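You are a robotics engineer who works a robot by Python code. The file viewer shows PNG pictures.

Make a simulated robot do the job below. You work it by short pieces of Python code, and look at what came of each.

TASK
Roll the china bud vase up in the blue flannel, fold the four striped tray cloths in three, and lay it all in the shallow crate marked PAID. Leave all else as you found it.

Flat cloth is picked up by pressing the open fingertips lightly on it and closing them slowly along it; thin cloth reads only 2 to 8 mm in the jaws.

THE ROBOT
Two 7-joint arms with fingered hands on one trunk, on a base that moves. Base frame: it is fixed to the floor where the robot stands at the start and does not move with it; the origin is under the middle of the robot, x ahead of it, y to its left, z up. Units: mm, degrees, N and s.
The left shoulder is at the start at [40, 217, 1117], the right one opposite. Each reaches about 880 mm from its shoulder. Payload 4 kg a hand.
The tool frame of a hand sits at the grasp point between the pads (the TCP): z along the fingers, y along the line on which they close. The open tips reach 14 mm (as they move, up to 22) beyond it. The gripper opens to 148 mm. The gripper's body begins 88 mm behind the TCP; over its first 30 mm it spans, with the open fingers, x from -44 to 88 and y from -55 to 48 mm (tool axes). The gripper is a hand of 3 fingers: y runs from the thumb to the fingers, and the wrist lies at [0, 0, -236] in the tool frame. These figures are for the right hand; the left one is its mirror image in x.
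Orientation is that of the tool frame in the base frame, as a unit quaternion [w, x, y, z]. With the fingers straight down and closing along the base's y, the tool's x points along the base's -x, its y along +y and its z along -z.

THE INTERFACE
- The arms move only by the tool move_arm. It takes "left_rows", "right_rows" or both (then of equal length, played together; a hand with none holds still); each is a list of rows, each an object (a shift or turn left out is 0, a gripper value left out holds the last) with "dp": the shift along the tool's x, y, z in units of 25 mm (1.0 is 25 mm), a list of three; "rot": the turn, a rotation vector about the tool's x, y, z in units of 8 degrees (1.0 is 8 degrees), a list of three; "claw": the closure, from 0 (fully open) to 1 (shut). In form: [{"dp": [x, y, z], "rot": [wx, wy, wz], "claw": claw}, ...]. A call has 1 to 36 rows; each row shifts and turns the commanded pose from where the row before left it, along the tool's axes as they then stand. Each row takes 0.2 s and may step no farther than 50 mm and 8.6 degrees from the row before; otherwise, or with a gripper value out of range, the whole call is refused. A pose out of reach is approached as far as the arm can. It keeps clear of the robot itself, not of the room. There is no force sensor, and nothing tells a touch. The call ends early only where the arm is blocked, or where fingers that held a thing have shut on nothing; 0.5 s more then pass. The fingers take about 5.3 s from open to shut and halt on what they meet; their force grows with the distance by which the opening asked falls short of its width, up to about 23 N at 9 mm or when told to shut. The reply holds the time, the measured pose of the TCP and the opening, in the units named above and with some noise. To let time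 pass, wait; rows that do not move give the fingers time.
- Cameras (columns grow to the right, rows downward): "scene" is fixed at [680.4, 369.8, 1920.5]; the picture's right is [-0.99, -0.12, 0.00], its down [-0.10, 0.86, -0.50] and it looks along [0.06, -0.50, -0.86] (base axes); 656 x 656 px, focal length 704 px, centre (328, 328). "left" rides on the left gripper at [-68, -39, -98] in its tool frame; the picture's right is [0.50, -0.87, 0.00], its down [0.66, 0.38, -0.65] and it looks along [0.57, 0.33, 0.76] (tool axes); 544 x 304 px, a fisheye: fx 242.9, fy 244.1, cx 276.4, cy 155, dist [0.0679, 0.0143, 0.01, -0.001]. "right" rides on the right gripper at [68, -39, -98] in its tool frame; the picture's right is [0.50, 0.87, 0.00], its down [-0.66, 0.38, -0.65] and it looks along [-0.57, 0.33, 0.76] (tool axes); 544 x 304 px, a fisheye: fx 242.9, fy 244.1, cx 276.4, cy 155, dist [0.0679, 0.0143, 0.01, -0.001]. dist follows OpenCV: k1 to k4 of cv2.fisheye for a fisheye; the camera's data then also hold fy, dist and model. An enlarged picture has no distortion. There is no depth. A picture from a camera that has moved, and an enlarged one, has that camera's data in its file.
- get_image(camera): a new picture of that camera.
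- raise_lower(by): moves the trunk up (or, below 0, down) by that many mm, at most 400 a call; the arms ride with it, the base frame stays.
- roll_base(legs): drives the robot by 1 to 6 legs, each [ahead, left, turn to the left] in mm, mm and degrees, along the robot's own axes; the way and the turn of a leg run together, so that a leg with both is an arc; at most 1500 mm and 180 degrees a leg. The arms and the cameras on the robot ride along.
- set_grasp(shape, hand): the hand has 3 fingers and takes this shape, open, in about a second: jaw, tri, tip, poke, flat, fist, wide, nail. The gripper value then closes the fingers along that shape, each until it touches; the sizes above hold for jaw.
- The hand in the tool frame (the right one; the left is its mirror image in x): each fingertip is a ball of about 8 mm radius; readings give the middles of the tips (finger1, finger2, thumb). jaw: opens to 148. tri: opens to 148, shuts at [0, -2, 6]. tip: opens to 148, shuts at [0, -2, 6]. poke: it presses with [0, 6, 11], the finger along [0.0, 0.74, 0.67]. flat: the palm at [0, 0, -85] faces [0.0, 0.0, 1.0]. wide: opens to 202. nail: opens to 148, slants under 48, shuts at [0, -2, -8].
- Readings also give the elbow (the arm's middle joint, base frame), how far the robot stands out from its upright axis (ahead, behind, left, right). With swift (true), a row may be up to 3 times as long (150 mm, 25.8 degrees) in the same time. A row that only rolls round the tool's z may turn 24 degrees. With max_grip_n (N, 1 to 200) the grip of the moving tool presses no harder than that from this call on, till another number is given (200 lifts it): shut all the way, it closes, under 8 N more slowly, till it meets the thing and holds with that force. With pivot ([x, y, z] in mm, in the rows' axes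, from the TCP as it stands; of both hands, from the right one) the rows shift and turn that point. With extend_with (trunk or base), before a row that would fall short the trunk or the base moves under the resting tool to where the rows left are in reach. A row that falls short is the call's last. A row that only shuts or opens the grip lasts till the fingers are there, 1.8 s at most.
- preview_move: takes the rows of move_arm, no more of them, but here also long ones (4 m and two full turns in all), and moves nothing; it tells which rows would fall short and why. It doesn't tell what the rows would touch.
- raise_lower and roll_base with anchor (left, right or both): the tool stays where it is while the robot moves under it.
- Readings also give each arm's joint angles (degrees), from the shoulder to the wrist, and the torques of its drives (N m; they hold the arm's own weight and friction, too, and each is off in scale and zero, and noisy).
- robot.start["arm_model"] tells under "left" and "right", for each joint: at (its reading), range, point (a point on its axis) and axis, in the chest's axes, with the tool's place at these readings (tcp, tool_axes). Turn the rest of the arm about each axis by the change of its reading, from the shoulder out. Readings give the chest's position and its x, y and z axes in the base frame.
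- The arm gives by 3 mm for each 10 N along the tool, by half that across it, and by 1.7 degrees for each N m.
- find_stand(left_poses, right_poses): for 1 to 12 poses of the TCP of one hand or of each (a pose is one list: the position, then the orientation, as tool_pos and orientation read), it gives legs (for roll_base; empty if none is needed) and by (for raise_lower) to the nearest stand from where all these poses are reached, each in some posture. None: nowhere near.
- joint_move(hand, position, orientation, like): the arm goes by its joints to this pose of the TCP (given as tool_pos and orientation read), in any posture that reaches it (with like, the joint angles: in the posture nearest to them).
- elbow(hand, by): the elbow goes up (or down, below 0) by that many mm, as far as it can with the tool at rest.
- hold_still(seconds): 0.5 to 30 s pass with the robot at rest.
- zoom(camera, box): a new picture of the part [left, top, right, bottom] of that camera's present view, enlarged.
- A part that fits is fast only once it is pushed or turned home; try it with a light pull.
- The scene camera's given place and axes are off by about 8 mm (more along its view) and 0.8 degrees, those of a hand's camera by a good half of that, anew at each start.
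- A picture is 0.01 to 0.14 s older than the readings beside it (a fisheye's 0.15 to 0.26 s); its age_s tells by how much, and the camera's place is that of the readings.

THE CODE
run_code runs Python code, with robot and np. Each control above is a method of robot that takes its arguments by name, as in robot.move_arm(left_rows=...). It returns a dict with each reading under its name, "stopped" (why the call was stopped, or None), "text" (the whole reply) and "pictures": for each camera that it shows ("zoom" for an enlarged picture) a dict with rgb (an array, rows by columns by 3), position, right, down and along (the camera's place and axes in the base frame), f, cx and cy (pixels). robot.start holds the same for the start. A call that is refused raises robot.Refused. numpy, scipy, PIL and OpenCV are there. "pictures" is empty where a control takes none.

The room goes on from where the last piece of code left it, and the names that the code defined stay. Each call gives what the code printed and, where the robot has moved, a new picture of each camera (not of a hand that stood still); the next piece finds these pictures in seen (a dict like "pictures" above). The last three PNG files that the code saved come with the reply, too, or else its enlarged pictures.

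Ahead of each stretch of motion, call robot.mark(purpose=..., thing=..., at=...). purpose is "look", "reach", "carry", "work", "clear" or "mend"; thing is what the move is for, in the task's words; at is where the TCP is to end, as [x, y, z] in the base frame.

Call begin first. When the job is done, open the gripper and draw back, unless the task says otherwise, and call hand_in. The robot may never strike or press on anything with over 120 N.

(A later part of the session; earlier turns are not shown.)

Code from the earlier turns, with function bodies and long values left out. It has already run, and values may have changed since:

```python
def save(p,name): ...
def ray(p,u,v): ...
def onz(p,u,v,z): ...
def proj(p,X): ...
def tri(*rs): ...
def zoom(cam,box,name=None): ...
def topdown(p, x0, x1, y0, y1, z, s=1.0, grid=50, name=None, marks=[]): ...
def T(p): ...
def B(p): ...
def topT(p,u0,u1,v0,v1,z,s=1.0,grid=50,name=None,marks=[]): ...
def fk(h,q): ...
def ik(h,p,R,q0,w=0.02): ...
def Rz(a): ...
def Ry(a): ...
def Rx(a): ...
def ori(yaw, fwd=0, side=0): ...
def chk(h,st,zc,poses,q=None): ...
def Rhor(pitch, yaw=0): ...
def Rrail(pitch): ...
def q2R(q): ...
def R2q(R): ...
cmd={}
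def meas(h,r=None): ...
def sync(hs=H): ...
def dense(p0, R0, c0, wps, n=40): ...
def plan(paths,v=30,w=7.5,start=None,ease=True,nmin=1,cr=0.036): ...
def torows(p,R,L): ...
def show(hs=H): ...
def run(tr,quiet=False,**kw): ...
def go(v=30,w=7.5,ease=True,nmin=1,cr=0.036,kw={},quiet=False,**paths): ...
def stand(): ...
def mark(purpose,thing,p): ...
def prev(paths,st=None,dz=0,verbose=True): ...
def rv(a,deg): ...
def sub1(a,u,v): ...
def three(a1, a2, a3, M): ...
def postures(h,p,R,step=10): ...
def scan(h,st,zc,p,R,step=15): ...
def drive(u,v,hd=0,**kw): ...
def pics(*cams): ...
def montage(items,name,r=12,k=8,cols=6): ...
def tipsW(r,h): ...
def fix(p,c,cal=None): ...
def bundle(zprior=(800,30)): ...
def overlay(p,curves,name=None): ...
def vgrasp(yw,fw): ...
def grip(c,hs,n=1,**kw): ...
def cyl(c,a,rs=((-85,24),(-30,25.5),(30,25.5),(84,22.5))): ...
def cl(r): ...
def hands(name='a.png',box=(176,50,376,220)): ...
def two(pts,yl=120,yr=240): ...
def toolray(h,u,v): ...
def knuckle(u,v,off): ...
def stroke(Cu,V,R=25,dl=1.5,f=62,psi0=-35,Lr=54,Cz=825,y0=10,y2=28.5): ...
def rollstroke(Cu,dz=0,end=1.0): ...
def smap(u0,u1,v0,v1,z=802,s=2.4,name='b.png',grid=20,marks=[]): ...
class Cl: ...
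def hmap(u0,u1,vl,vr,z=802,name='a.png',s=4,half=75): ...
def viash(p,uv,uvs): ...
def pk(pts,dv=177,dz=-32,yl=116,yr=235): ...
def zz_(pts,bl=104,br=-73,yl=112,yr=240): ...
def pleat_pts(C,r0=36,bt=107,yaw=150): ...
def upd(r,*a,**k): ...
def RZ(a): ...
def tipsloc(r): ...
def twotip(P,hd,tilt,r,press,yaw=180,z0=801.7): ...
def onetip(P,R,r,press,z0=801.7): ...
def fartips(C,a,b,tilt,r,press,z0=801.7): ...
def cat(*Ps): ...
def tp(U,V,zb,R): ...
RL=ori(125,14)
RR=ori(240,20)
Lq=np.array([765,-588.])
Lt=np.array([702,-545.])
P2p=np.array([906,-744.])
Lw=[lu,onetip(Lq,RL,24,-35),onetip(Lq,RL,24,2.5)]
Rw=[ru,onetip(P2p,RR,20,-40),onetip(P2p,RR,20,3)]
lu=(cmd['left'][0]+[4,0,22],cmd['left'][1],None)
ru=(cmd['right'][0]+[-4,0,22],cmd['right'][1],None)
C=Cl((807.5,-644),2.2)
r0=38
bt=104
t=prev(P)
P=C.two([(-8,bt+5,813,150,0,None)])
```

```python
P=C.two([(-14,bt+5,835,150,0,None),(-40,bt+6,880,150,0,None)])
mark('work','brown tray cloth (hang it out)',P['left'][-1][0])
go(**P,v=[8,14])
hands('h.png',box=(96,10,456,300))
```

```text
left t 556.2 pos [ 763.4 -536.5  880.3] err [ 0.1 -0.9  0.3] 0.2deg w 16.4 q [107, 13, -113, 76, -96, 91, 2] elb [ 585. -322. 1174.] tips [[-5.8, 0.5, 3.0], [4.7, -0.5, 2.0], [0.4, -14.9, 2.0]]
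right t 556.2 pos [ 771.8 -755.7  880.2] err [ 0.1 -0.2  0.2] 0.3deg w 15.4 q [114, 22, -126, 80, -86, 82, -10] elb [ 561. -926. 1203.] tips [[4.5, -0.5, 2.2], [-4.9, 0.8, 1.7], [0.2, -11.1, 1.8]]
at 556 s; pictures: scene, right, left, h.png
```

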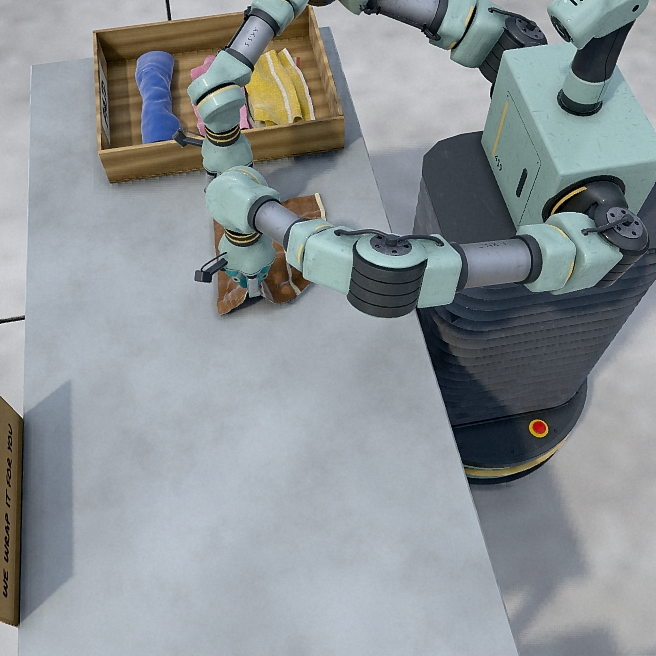

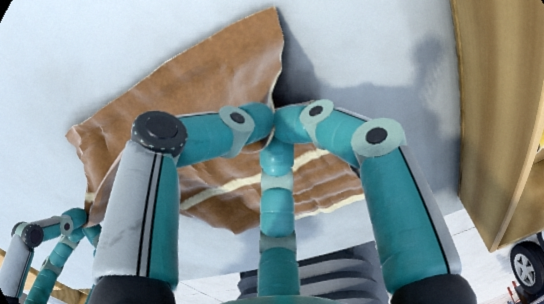

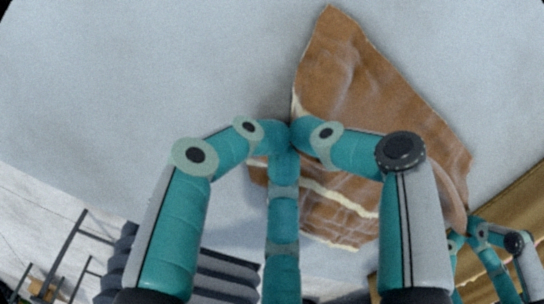

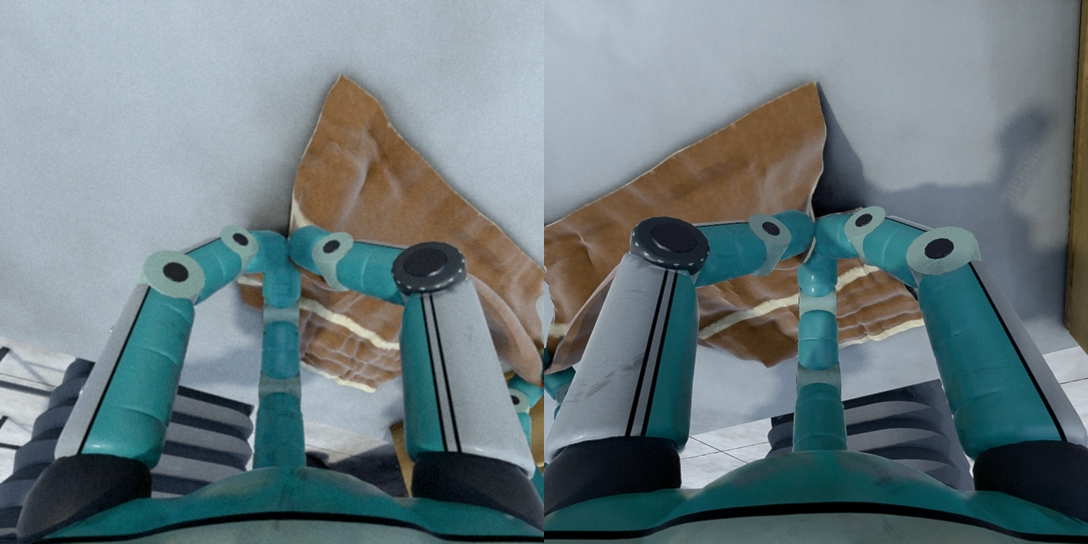

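```python
C=Cl((640,-615),0)
P=C.two([(70,110,970,150,0,None),(0,111,1062,150,0,None)])
t=prev(P)
if 'every' in t:
    mark('work','brown tray cloth (hang it out)',P['left'][-1][0])
    go(**P,v=20)
    zoom('scene',(200,150,400,350),'z.png')
    hands('h.png',box=(66,0,486,304))
```

```text
every row is in reach
left t 560.0 pos [ 639.9 -505.1 1062.8] err [-0.1 -1.1  0.8] 0.3deg w 16.4 q [131, 23, -107, 98, -87, 105, 5] elb [ 504. -257. 1299.] tips [[-5.8, 0.5, 3.0], [4.7, -0.5, 2.0], [0.4, -14.9, 2.0]]
right t 560.0 pos [ 639.4 -725.5 1062. ] err [-0.6  0.5  0. ] 0.3deg w 15.0 q [138, 27, -119, 100, -79, 98, -1] elb [ 472. -952. 1321.] tips [[4.5, -0.5, 2.2], [-4.9, 0.8, 1.7], [0.2, -11.1, 1.8]]
at 561 s; pictures: scene, right, left, z.png, h.png
```

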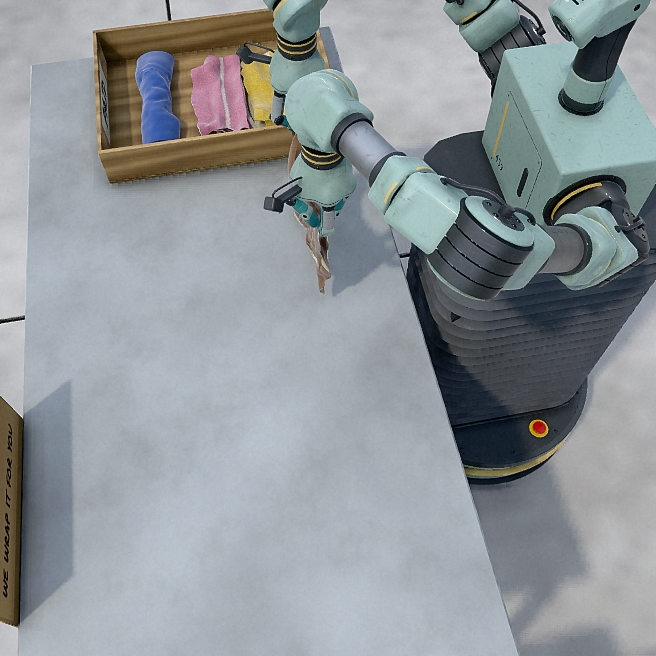

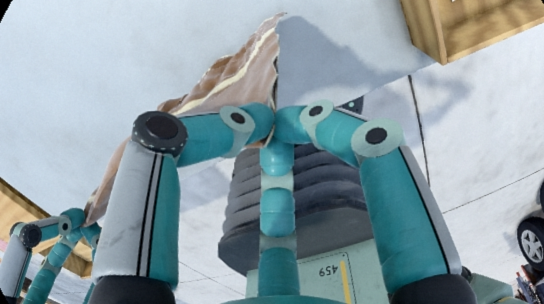

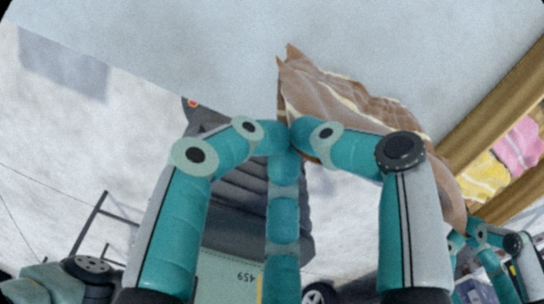

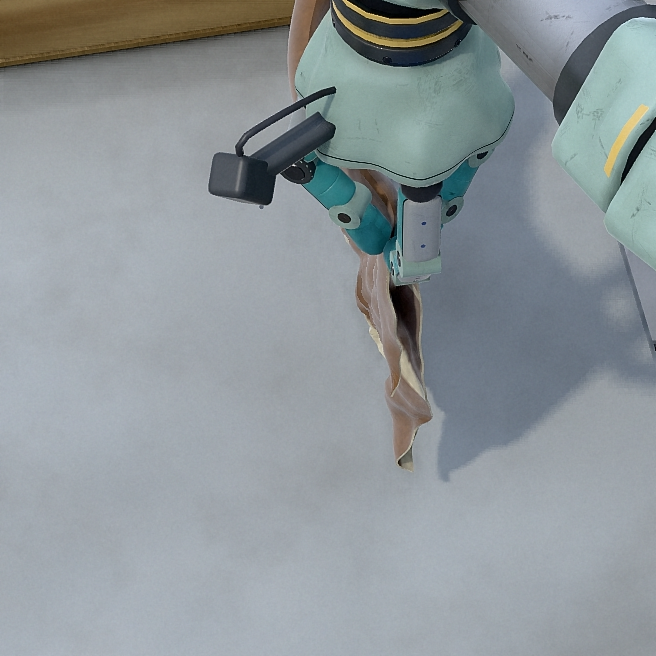

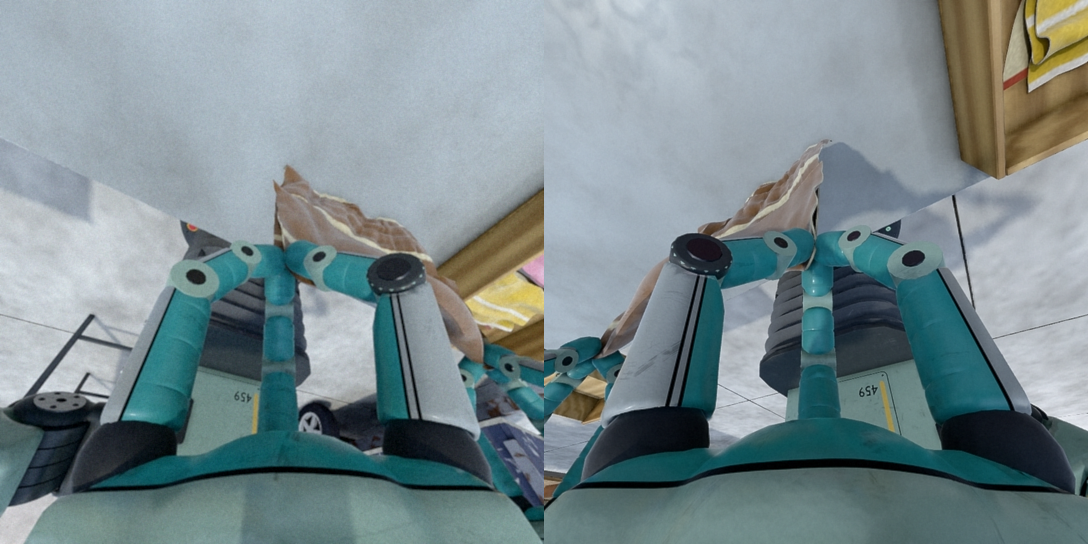

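```python
b=zoom('left',(260,25,380,145),'z.png'); a=zoom('right',(170,0,300,130),'y.png'); s=zoom('scene',(295,235,355,305),'x.png')
```

```text
at 563 s; pictures: z.png, y.png, x.png
```

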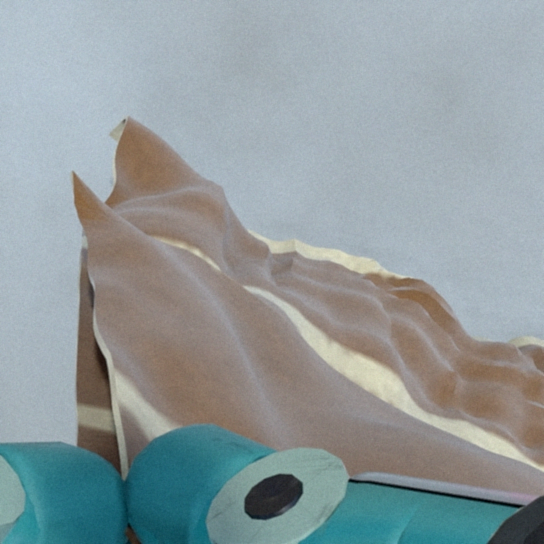

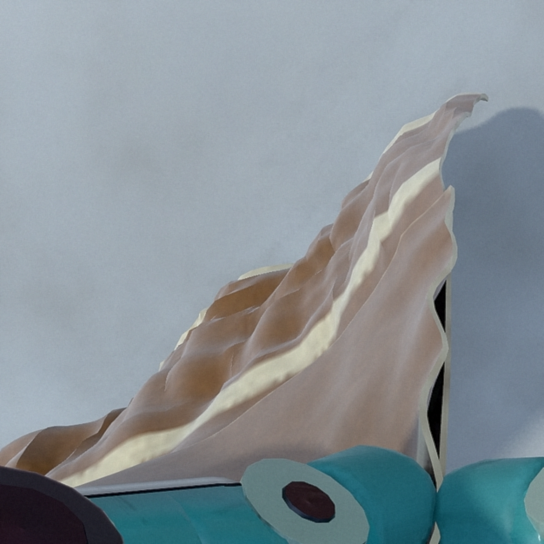

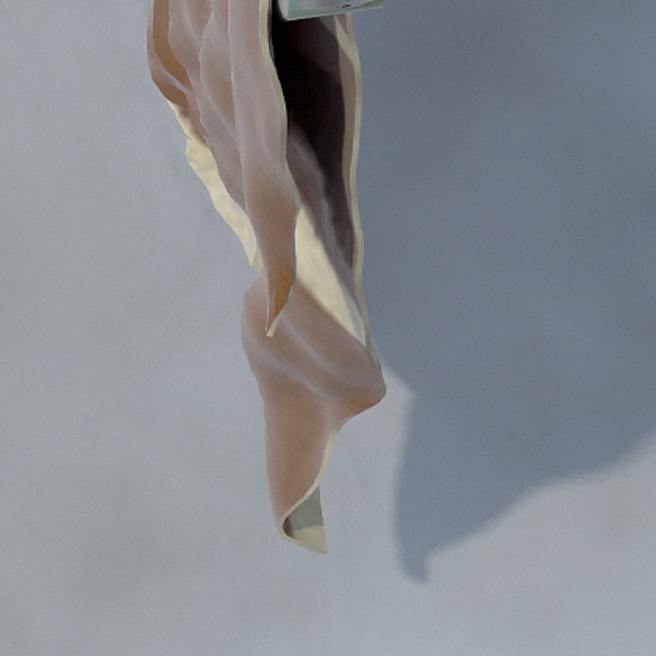

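```python
pb=fix(b,'L'); ps=fix(s,'S'); pa=fix(a,'R')
for u,v in [((112,135),(326,550)),((73,173),(270,335))]:
    x=tri(ray(pb,*u),ray(ps,*v)); print(T(x[0]).round(),np.round(x[1],1))
for zz in (820,840,860): print(zz,T(onz(pa,487,98,zz)).round(),T(onz(pa,270,268,zz)).round(),T(onz(pb,320,247,zz)).round())
```

```text
[ 636. -522.  836.] [0. 0.]
[ 649. -499.  946.] [0.2 0.2]
820 [ 652. -748.  820.] [ 644. -647.  820.] [ 638. -610.  820.]
840 [ 655. -749.  840.] [ 647. -654.  840.] [ 642. -601.  840.]
860 [ 658. -749.  860.] [ 650. -660.  860.] [ 646. -593.  860.]
at 563 s; pictures: none, as the robot has not moved
```

```python
C=Cl((600,-615),0)
P=C.two([(-20,111,1046,150,-4,None),(25,111,1026,150,-4,None),(75,111,1008,150,-3,None),(120,111,978,150,-2,None)])
t=prev(P)
if 'every' in t:
    mark('work','brown tray cloth (fold in three)',P['left'][-1][0])
    go(**P,v=[18,16,14,12])
    smap(520,860,-820,-420,803,2.4,'m.png')
    hands('h.png',box=(66,0,486,304))
```

```text
every row is in reach
left t 566.9 pos [ 720.5 -504.6  978.8] err [ 0.5 -0.6  0.8] 0.3deg w 16.4 q [119, 19, -112, 84, -91, 100, -3] elb [ 552. -284. 1241.] tips [[-5.8, 0.5, 3.0], [4.7, -0.5, 2.0], [0.4, -14.9, 2.0]]
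right t 566.9 pos [ 719.6 -726.2  978.5] err [-0.4 -0.2  0.5] 0.2deg w 15.0 q [125, 22, -123, 87, -82, 93, -7] elb [ 530. -924. 1265.] tips [[4.5, -0.5, 2.2], [-4.9, 0.8, 1.7], [0.4, -12.4, 3.0]]
at 567 s; pictures: scene, right, left, m.png, h.png
```

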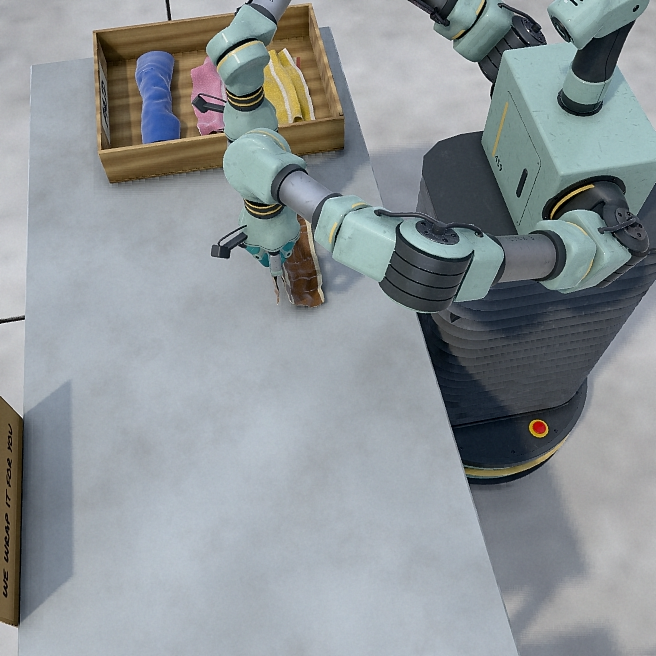

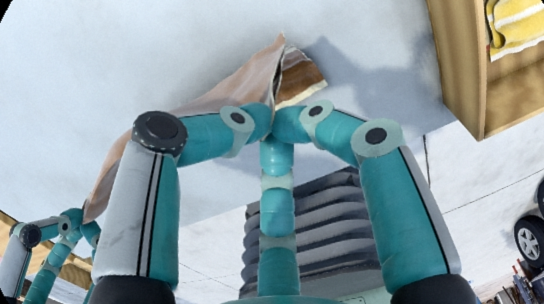

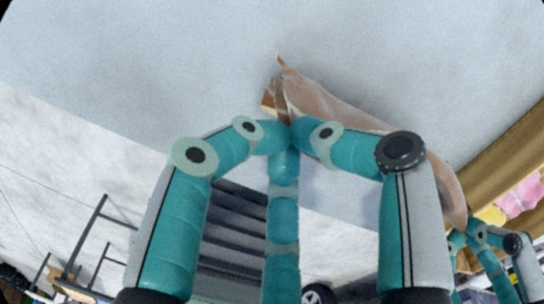

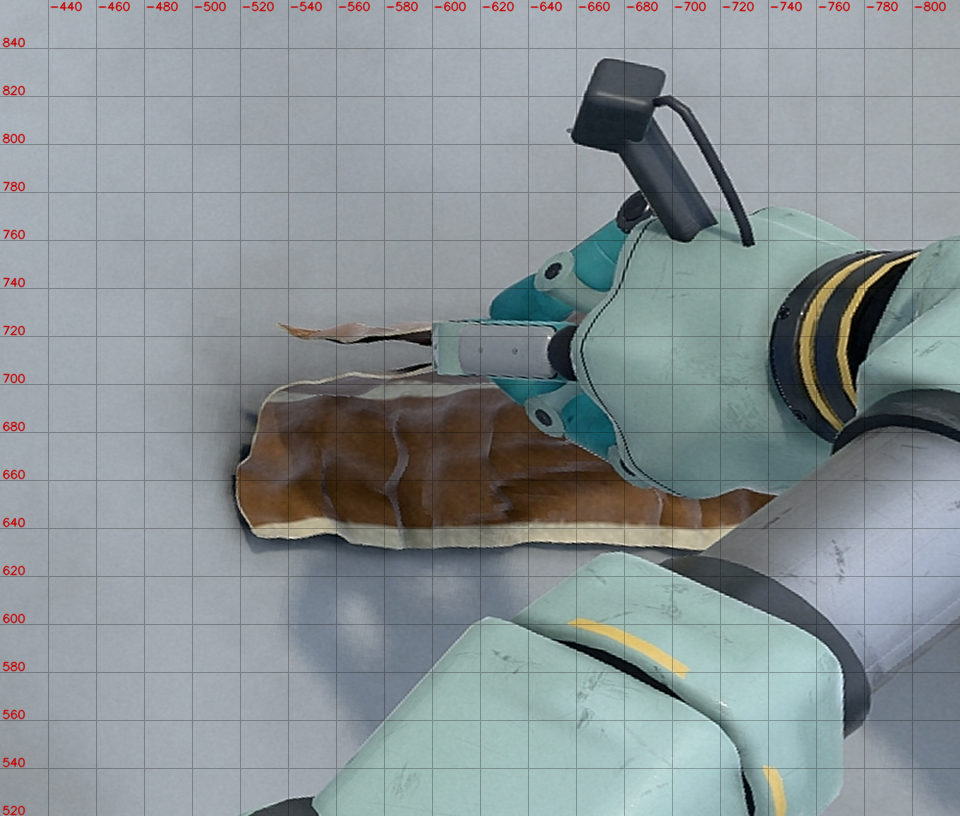

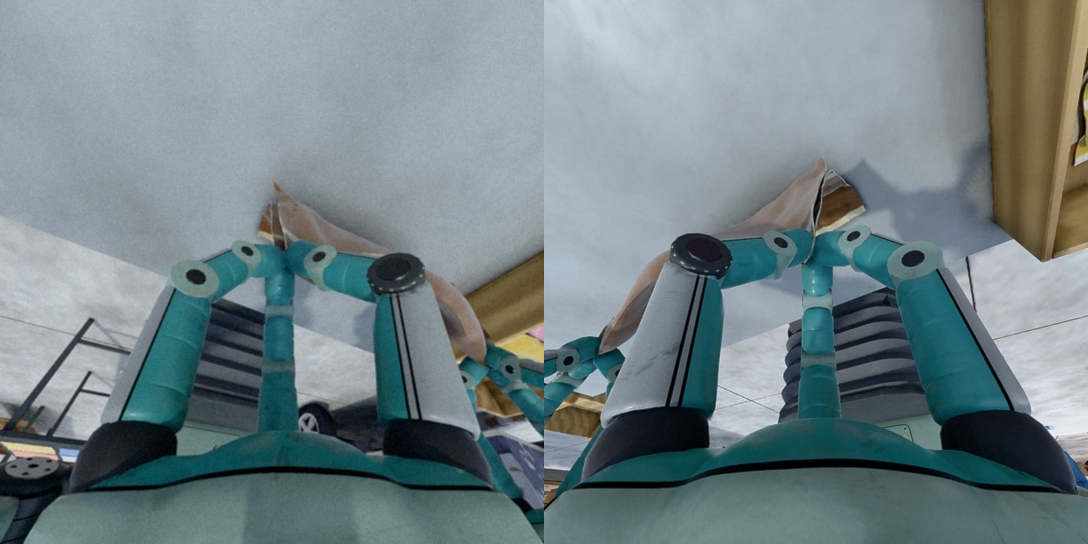

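```python
a=zoom('right',(255,20,345,120),'y.png'); b=zoom('left',(235,45,325,135),'z.png')
pr=fix(seen['right'],'R'); pl=fix(seen['left'],'L')
print(T(onz(pr,327,86,803)),T(onz(pr,309,56,806)),T(onz(pl,262,103,803)))
```

```text
[ 635. -752.  803.] [ 682.1 -749.1  806. ] [ 644.  -523.4  803. ]
at 567 s; pictures: y.png, z.png
```

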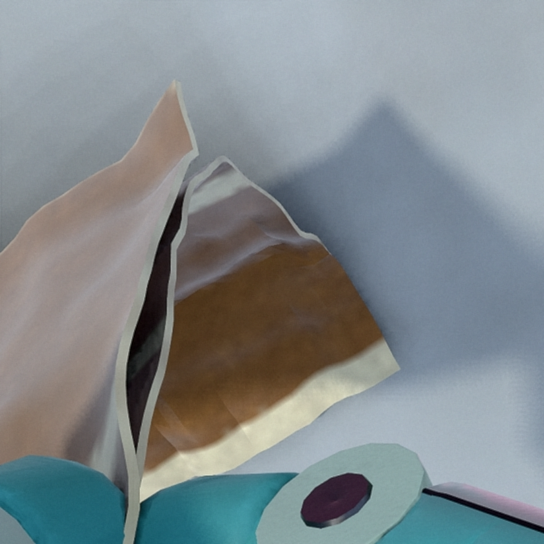

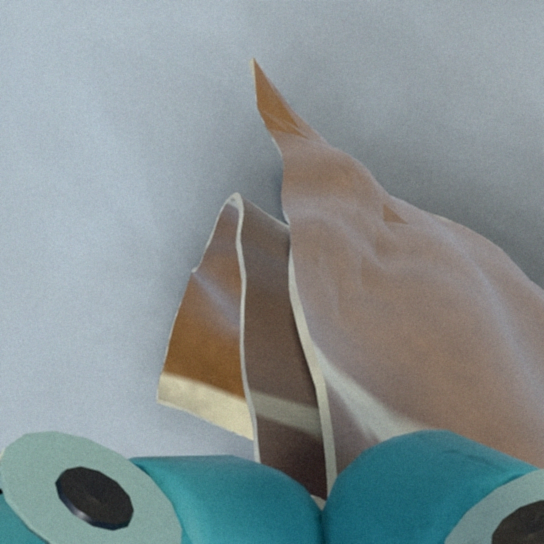

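```python
def two_at(U,V,z,b,yaw,tilt,r=None,ang=0): return Cl((U,V),ang).two([(0,b,z,yaw,tilt,r)])
P=cat(two_at(742,-618,950,111,150,0),two_at(754,-620,924,111,150,0))
go(**P,v=11)
P=cat(two_at(728,-624,901,111,150,4),two_at(694,-629,879,111,150,9))
go(**P,v=11)
smap(560,860,-820,-440,803,2.6,'m.png')
hands('h.png',box=(96,10,456,300))
```

```text
left t 569.1 pos [ 754.5 -509.4  924.9] err [ 0.5 -0.4  0.9] 0.3deg w 16.4 q [112, 17, -113, 79, -94, 94, -2] elb [ 571. -297. 1205.] tips [[-5.8, 0.5, 3.0], [4.7, -0.5, 2.0], [0.4, -14.9, 2.0]]
right t 569.1 pos [ 754.  -731.   924.1] err [ 0.  -0.   0.1] 0.3deg w 15.0 q [119, 21, -125, 83, -84, 85, -6] elb [ 551. -917. 1233.] tips [[4.5, -0.5, 2.2], [-4.9, 0.8, 1.7], [0.4, -12.4, 3.0]]
left t 571.6 pos [ 694.7 -518.9  880. ] err [ 0.7 -0.9  1. ] 0.1deg w 16.4 q [112, 22, -114, 106, -106, 81, 27] elb [ 564. -267. 1200.] tips [[-5.8, 0.5, 3.0], [4.7, -0.5, 2.0], [0.4, -14.9, 2.0]]
right t 571.6 pos [ 693.9 -740.6  879.4] err [-0.1 -0.6  0.4] 0.1deg w 14.3 q [121, 29, -127, 110, -99, 70, 23] elb [ 531. -963. 1233.] tips [[4.8, 0.4, 3.1], [-4.9, 0.8, 1.7], [0.4, -12.4, 3.0]]
at 572 s; pictures: scene, right, left, m.png, h.png
```

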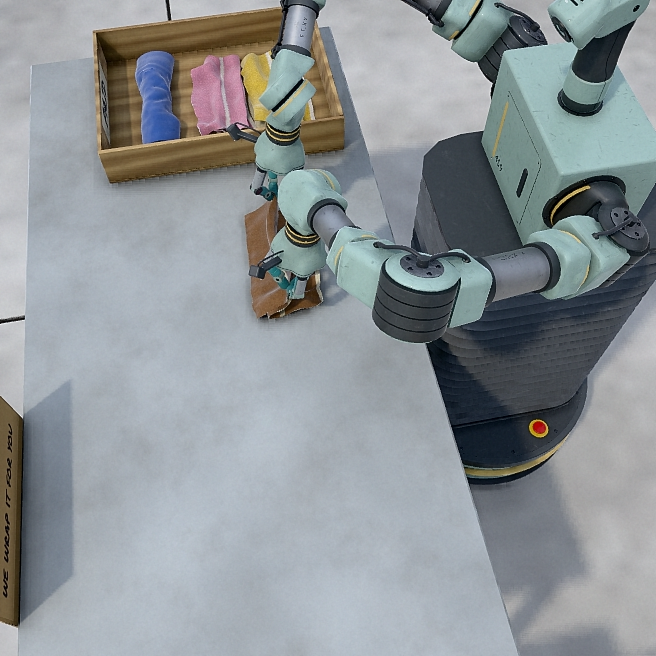

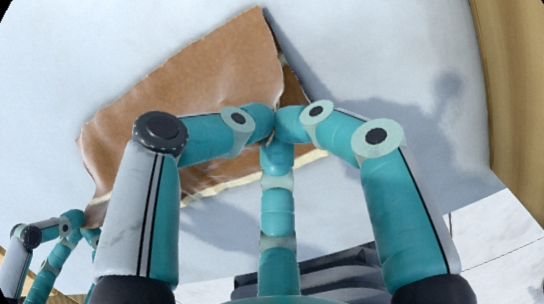

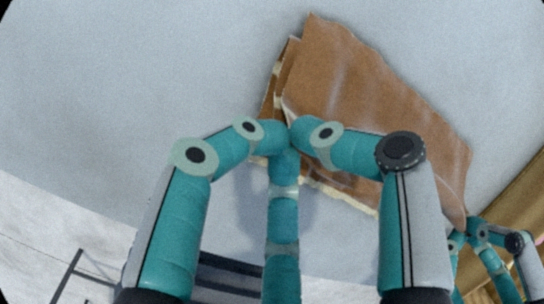

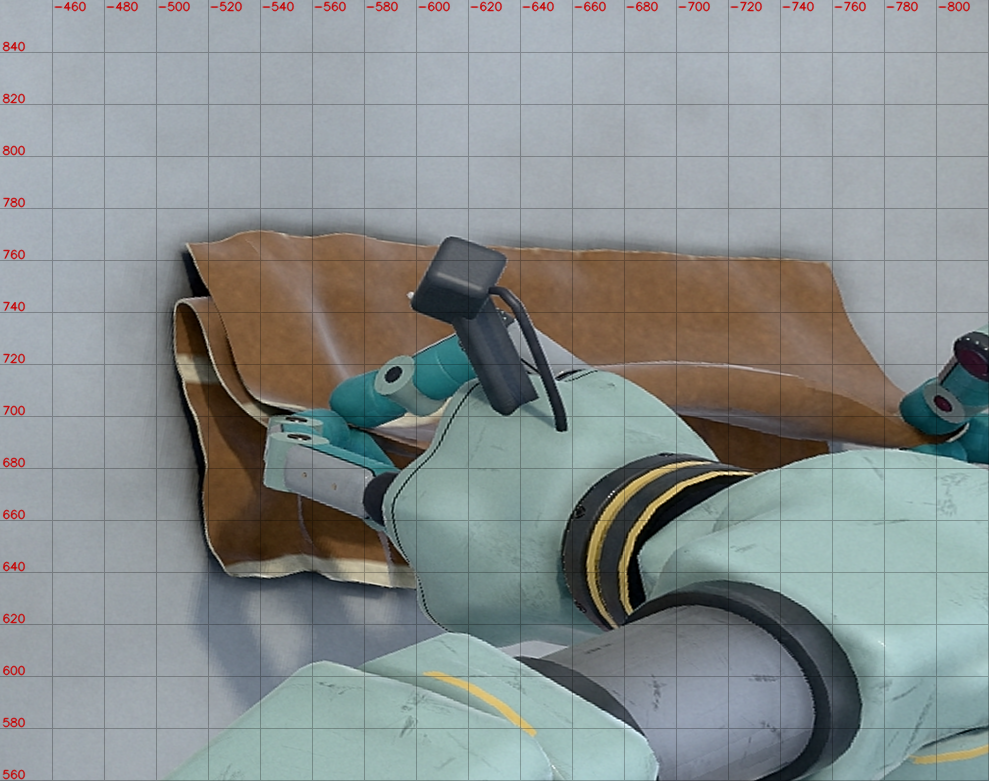

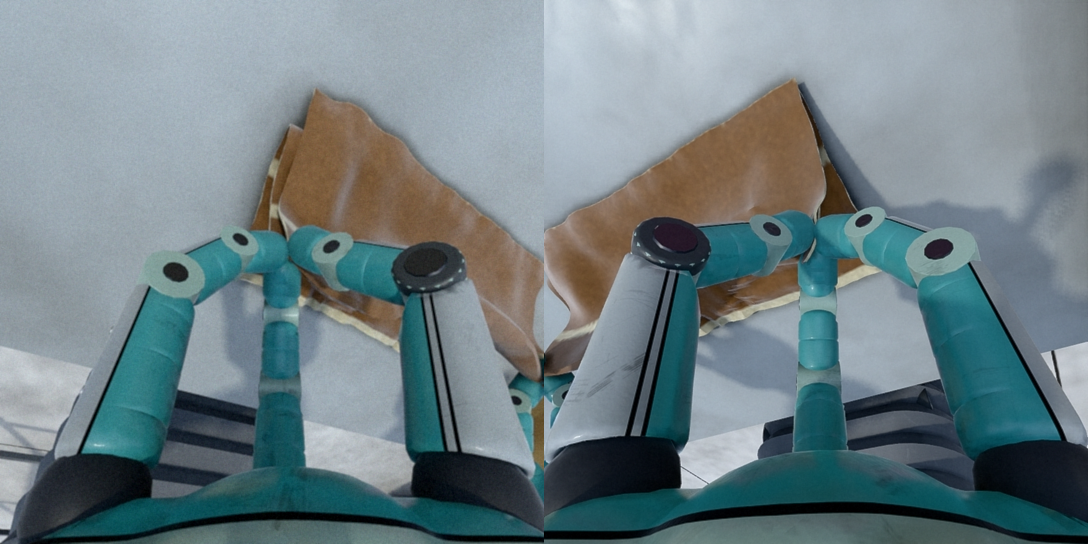

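```python
P=cat(two_at(668,-631,856,112,150,18),two_at(651,-632,826,113,150,30))
t=prev(P)
if 'every' in t:
    go(**P,v=9)
    smap(560,860,-820,-440,803,2.6,'m.png')
    hands('h.png',box=(96,10,456,300))
```

```text
every row is in reach
left t 574.3 pos [ 651.5 -519.6  826.5] err [ 0.5 -0.6  0.5] 0.1deg w 16.4 q [109, 18, -122, 131, -148, 86, 67] elb [ 576. -286. 1178.] tips [[-5.8, 0.5, 3.0], [5.2, -0.3, 2.6], [0.4, -14.9, 2.0]]
right t 574.3 pos [ 651.3 -744.7  826.4] err [0.3 0.3 0.4] 0.1deg w 13.6 q [114, 30, -131, 137, -151, 78, 66] elb [ 543. -973. 1192.] tips [[4.8, 0.4, 3.1], [-4.4, 0.5, 2.9], [0.4, -12.4, 3.0]]
at 574 s; pictures: scene, right, left, m.png, h.png
```

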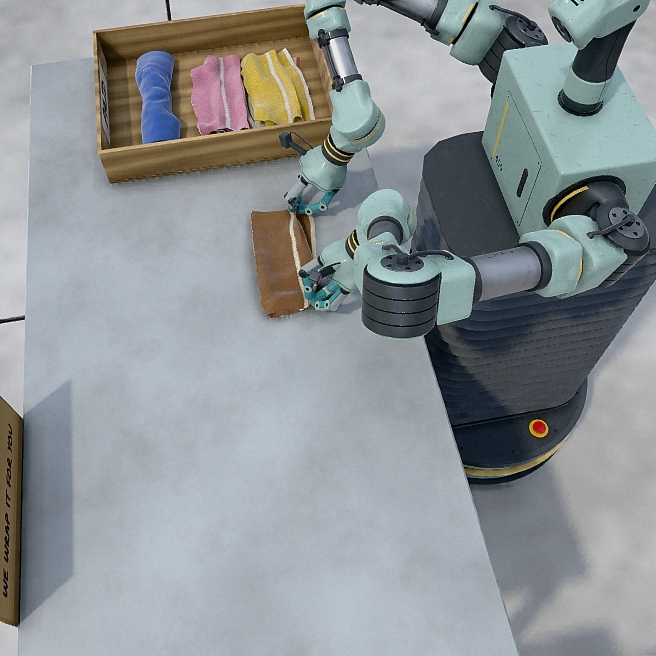

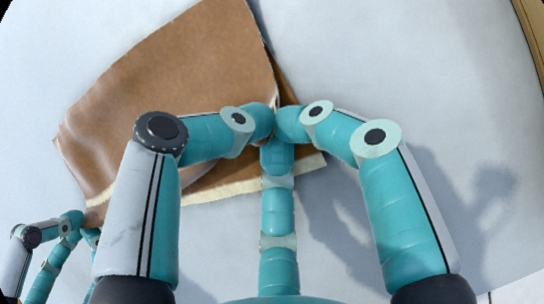

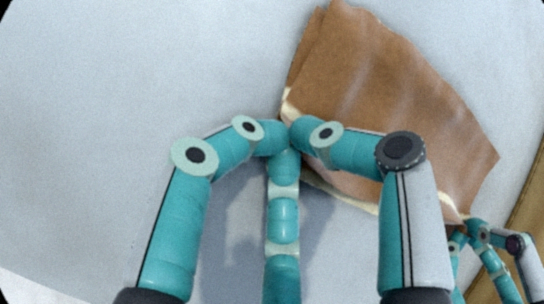

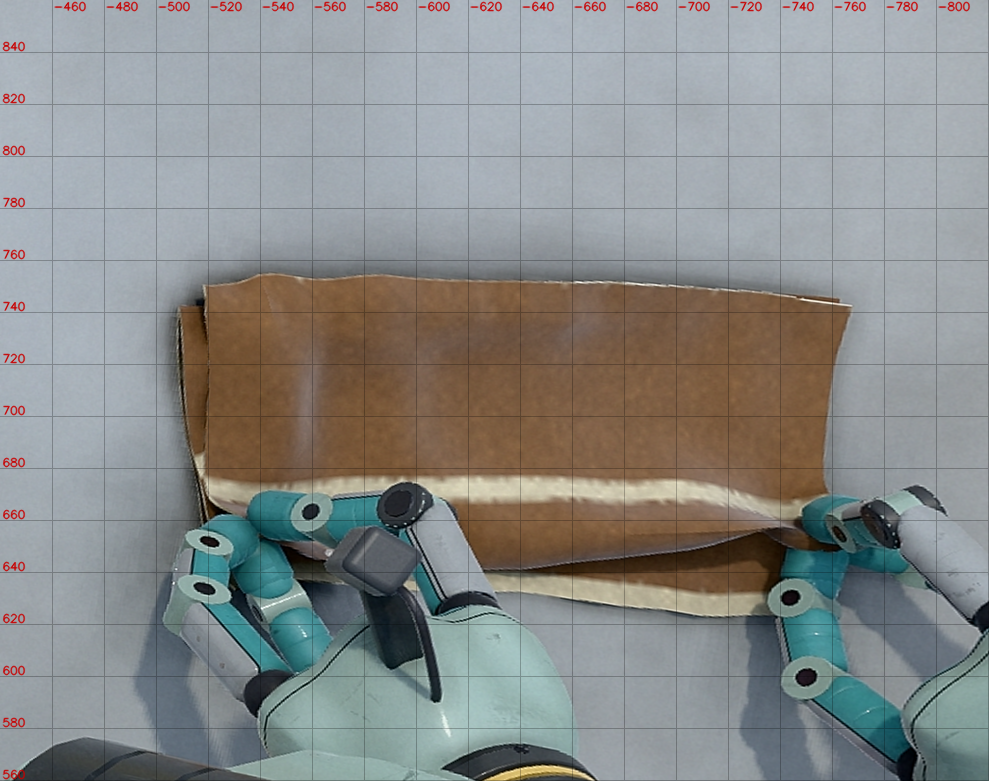

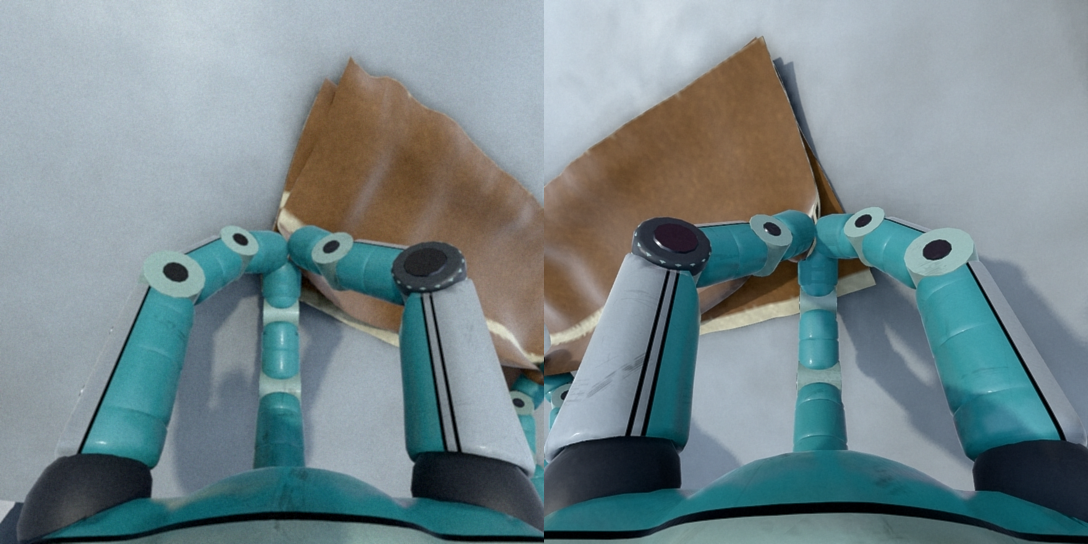

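```python
mark('clear','brown tray cloth',np.array([660,-505,860.]))
P=cat(two_at(647,-632,824,114,150,30,12,ang=-1),two_at(642,-632,832,122,150,30,26,ang=-1))
P2=cat(two_at(646,-632,858,124,150,26,30),two_at(700,-635,866,100,134,10,36),two_at(740,-636,848,82,120,0,38,ang=-1))
t=prev(cat(P,P2))
if 'every' in t:
    go(**P,cr=0.05,v=6,ease=False)
    mark('reach','brown tray cloth (folded)',P2['left'][-1][0]+[0,0,-37])
    go(**P2,v=16,cr=0.05)
    hmap(600,800,-560,-710,z=806,name='a.png',s=3,half=85)
    zoom('scene',(230,190,380,340),'z.png')
```

```text
every row is in reach
left t 575.8 pos [ 644.3 -510.6  832.3] err [ 0.1 -0.5  0.3] 0.1deg w 36.8 q [110, 20, -122, 134, -148, 85, 66] elb [ 571. -274. 1183.] tips [[-22.8, 13.6, 5.6], [22.0, 12.8, 6.6], [-0.3, -25.5, 6.1]]
right t 575.8 pos [ 639.4 -754.6  831.4] err [-0.4 -0.6 -0.6] 0.2deg w 36.0 q [114, 32, -131, 140, -152, 80, 66] elb [ 537. -983. 1194.] tips [[22.7, 13.0, 5.4], [-22.1, 12.9, 5.8], [0.1, -25.7, 6.1]]
left t 578.5 pos [ 741.7 -555.3  848.6] err [ 0.3 -1.2  0.6] 0.3deg w 58.8 q [107, 11, -117, 81, -93, 83, -22] elb [ 587. -333. 1172.] tips [[-31.6, 19.2, 6.8], [31.6, 19.6, 5.7], [0.3, -37.4, 5.5]]
right t 578.5 pos [ 738.3 -717.3  848.8] err [-0.3  0.7  0.8] 0.2deg w 58.4 q [112, 21, -125, 89, -89, 77, -24] elb [ 567. -918. 1192.] tips [[32.3, 18.8, 6.2], [-31.6, 18.8, 4.5], [-0.2, -37.4, 6.1]]
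at 579 s; pictures: scene, right, left, a.png, z.png
```

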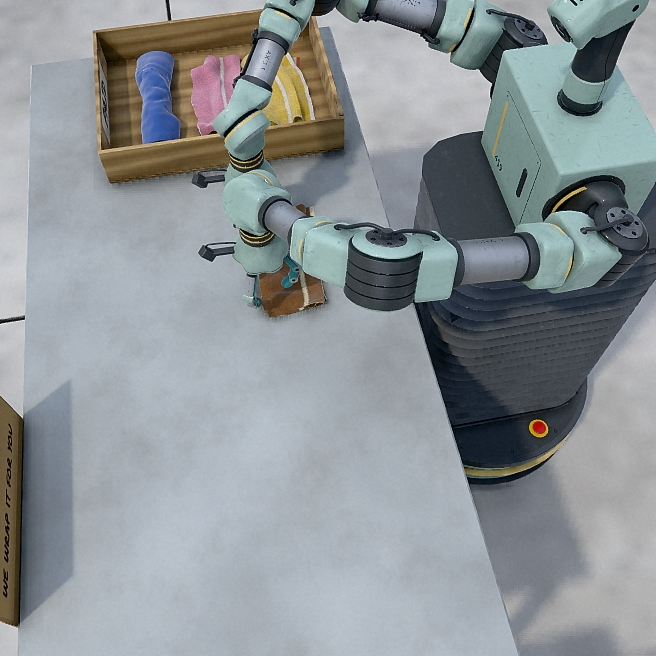

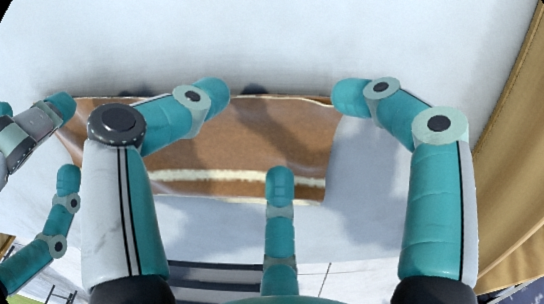

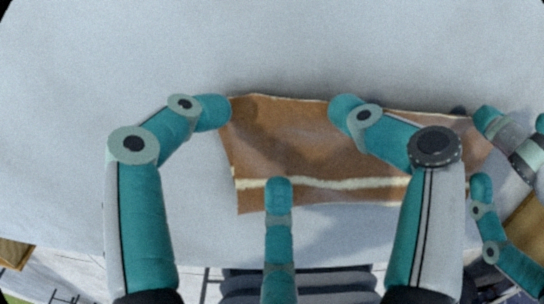

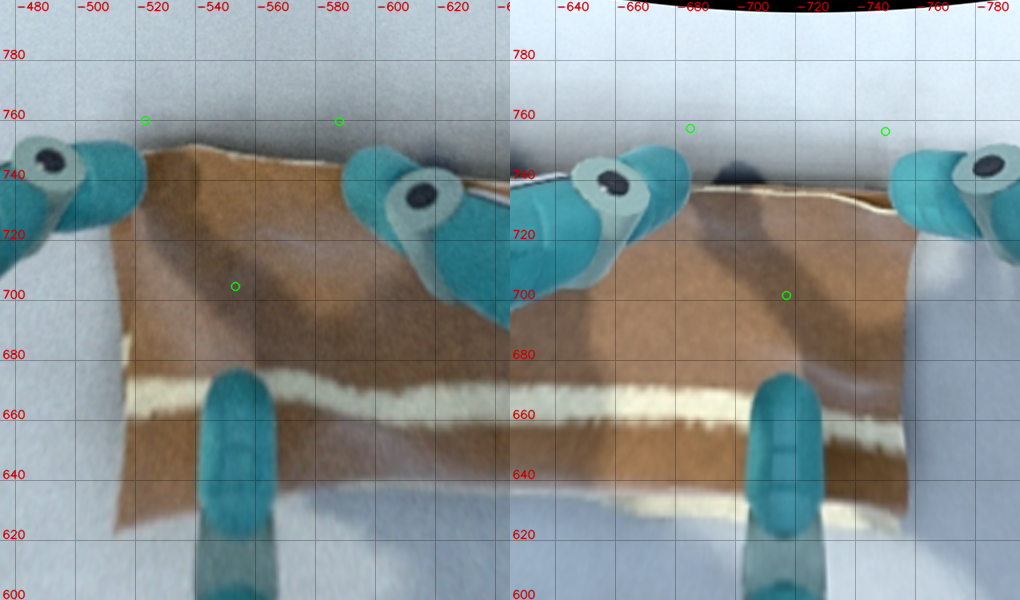

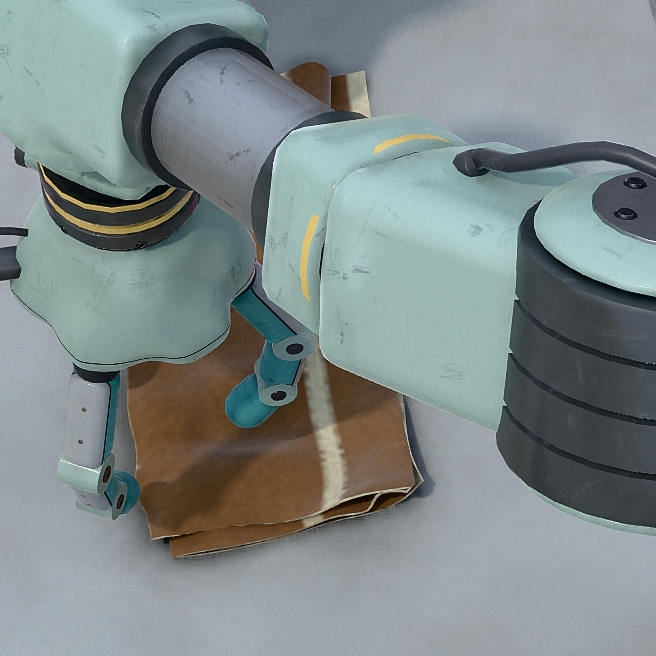

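```python
C=Cl((737,-636),-1.8)
P=C.two([(0,81,811,120,0,38)])
go(**P,v=8)
P=C.two([(-22,80,811.5,120,0,16)])
go(**P,cr=0.03,ease=False)
P=C.two([(-24,80,813,120,0,None)])
for h in P: P[h]=[(p,R,1) for p,R,c in P[h]]
go(**P,cr=0.035,ease=False)
hands('h.png',box=(146,30,406,250))
```

```text
left t 580.5 pos [ 739.5 -556.2  815.6] err [-0.1 -1.1  4.6] 0.3deg w 59.1 q [104, 10, -118, 81, -94, 80, -21] elb [ 593. -337. 1150.] tips [[-31.6, 19.2, 6.8], [31.3, 19.0, 4.9], [0.3, -37.4, 5.5]]
right t 580.5 pos [ 734.3 -716.8  815.7] err [-0.2  0.1  4.7] 0.3deg w 58.8 q [108, 21, -125, 89, -91, 74, -21] elb [ 574. -917. 1171.] tips [[32.3, 18.8, 6.2], [-31.7, 18.7, 5.4], [-0.2, -37.4, 6.1]]
left t 583.2 pos [ 717.8 -556.7  812.7] err [ 0.3 -1.4  1.2] 0.4deg w 22.0 q [104, 12, -118, 88, -96, 78, -15] elb [ 591. -327. 1155.] tips [[-7.3, 3.3, -0.1], [8.5, 2.9, 1.8], [-0.4, -9.7, 1.6]]
right t 583.2 pos [ 713.  -714.4  813.1] err [0.5 0.9 1.6] 0.3deg w 18.5 q [109, 22, -125, 96, -93, 72, -15] elb [ 570. -925. 1176.] tips [[7.1, -0.3, -0.5], [-9.1, 4.6, 0.9], [0.3, -7.7, 2.3]]
left t 584.5 pos [ 716.3 -556.2  813.6] err [ 0.8 -0.9  0.6] 0.4deg w 17.8 q [104, 12, -118, 88, -96, 78, -14] elb [ 590. -325. 1156.] tips [[-8.4, 3.1, 1.8], [8.3, 3.4, 1.5], [0.1, -9.2, 2.7]]
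right t 584.5 pos [ 711.2 -714.6  814.3] err [0.7 0.6 1.3] 0.3deg w 11.2 q [109, 22, -125, 96, -93, 72, -15] elb [ 570. -926. 1177.] tips [[6.7, 0.6, 0.5], [-7.9, 4.7, 3.3], [-0.1, -8.2, 4.4]]
at 585 s; pictures: scene, right, left, h.png
```

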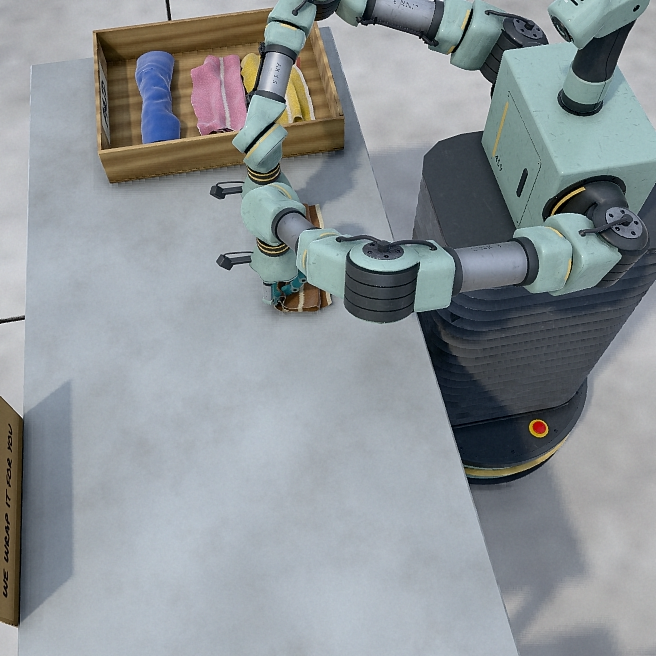

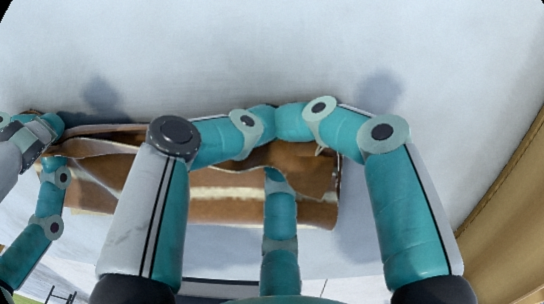

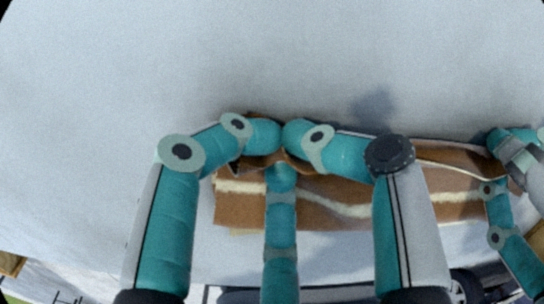

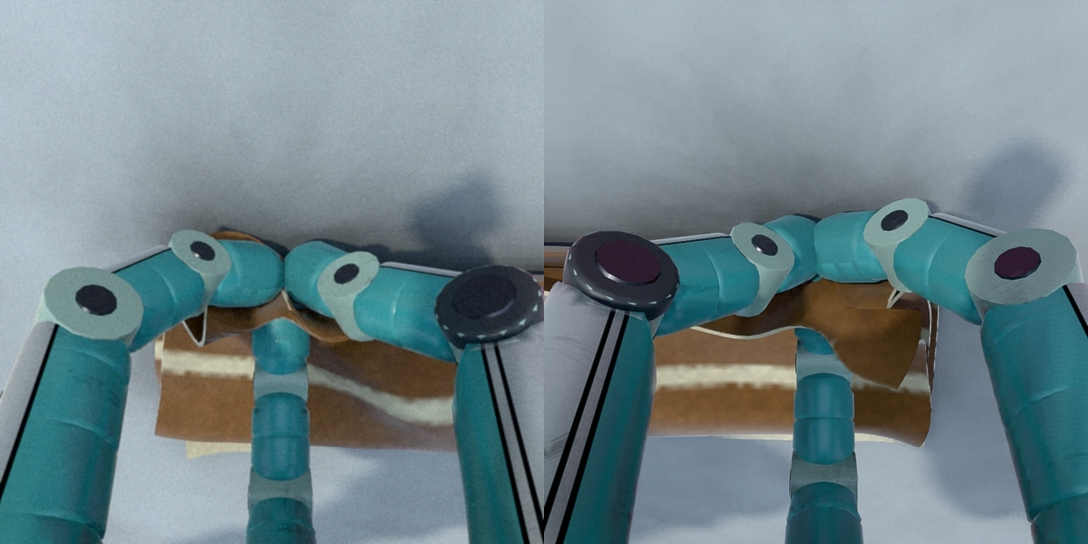

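```python
P=C.two([(-24,80,852,120,0,None)])
mark('carry','brown tray cloth (folded)',P['left'][-1][0])
go(**P,v=10)
hands('h.png',box=(146,30,406,250))
zoom('scene',(240,230,350,340),'z.png')
```

```text
left t 586.1 pos [ 716.1 -555.9  852.8] err [ 0.6 -0.7  0.8] 0.4deg w 17.8 q [108, 12, -117, 88, -94, 82, -17] elb [ 584. -322. 1181.] tips [[-8.4, 3.1, 1.8], [8.3, 3.4, 1.5], [0.1, -9.2, 2.7]]
right t 586.1 pos [ 710.5 -715.1  852.6] err [-0.   0.1  0.6] 0.2deg w 10.8 q [113, 23, -124, 96, -91, 76, -18] elb [ 561. -929. 1200.] tips [[6.1, 0.7, 1.0], [-7.9, 4.7, 3.3], [-0.1, -8.2, 4.4]]
at 586 s; pictures: scene, right, left, h.png, z.png
```

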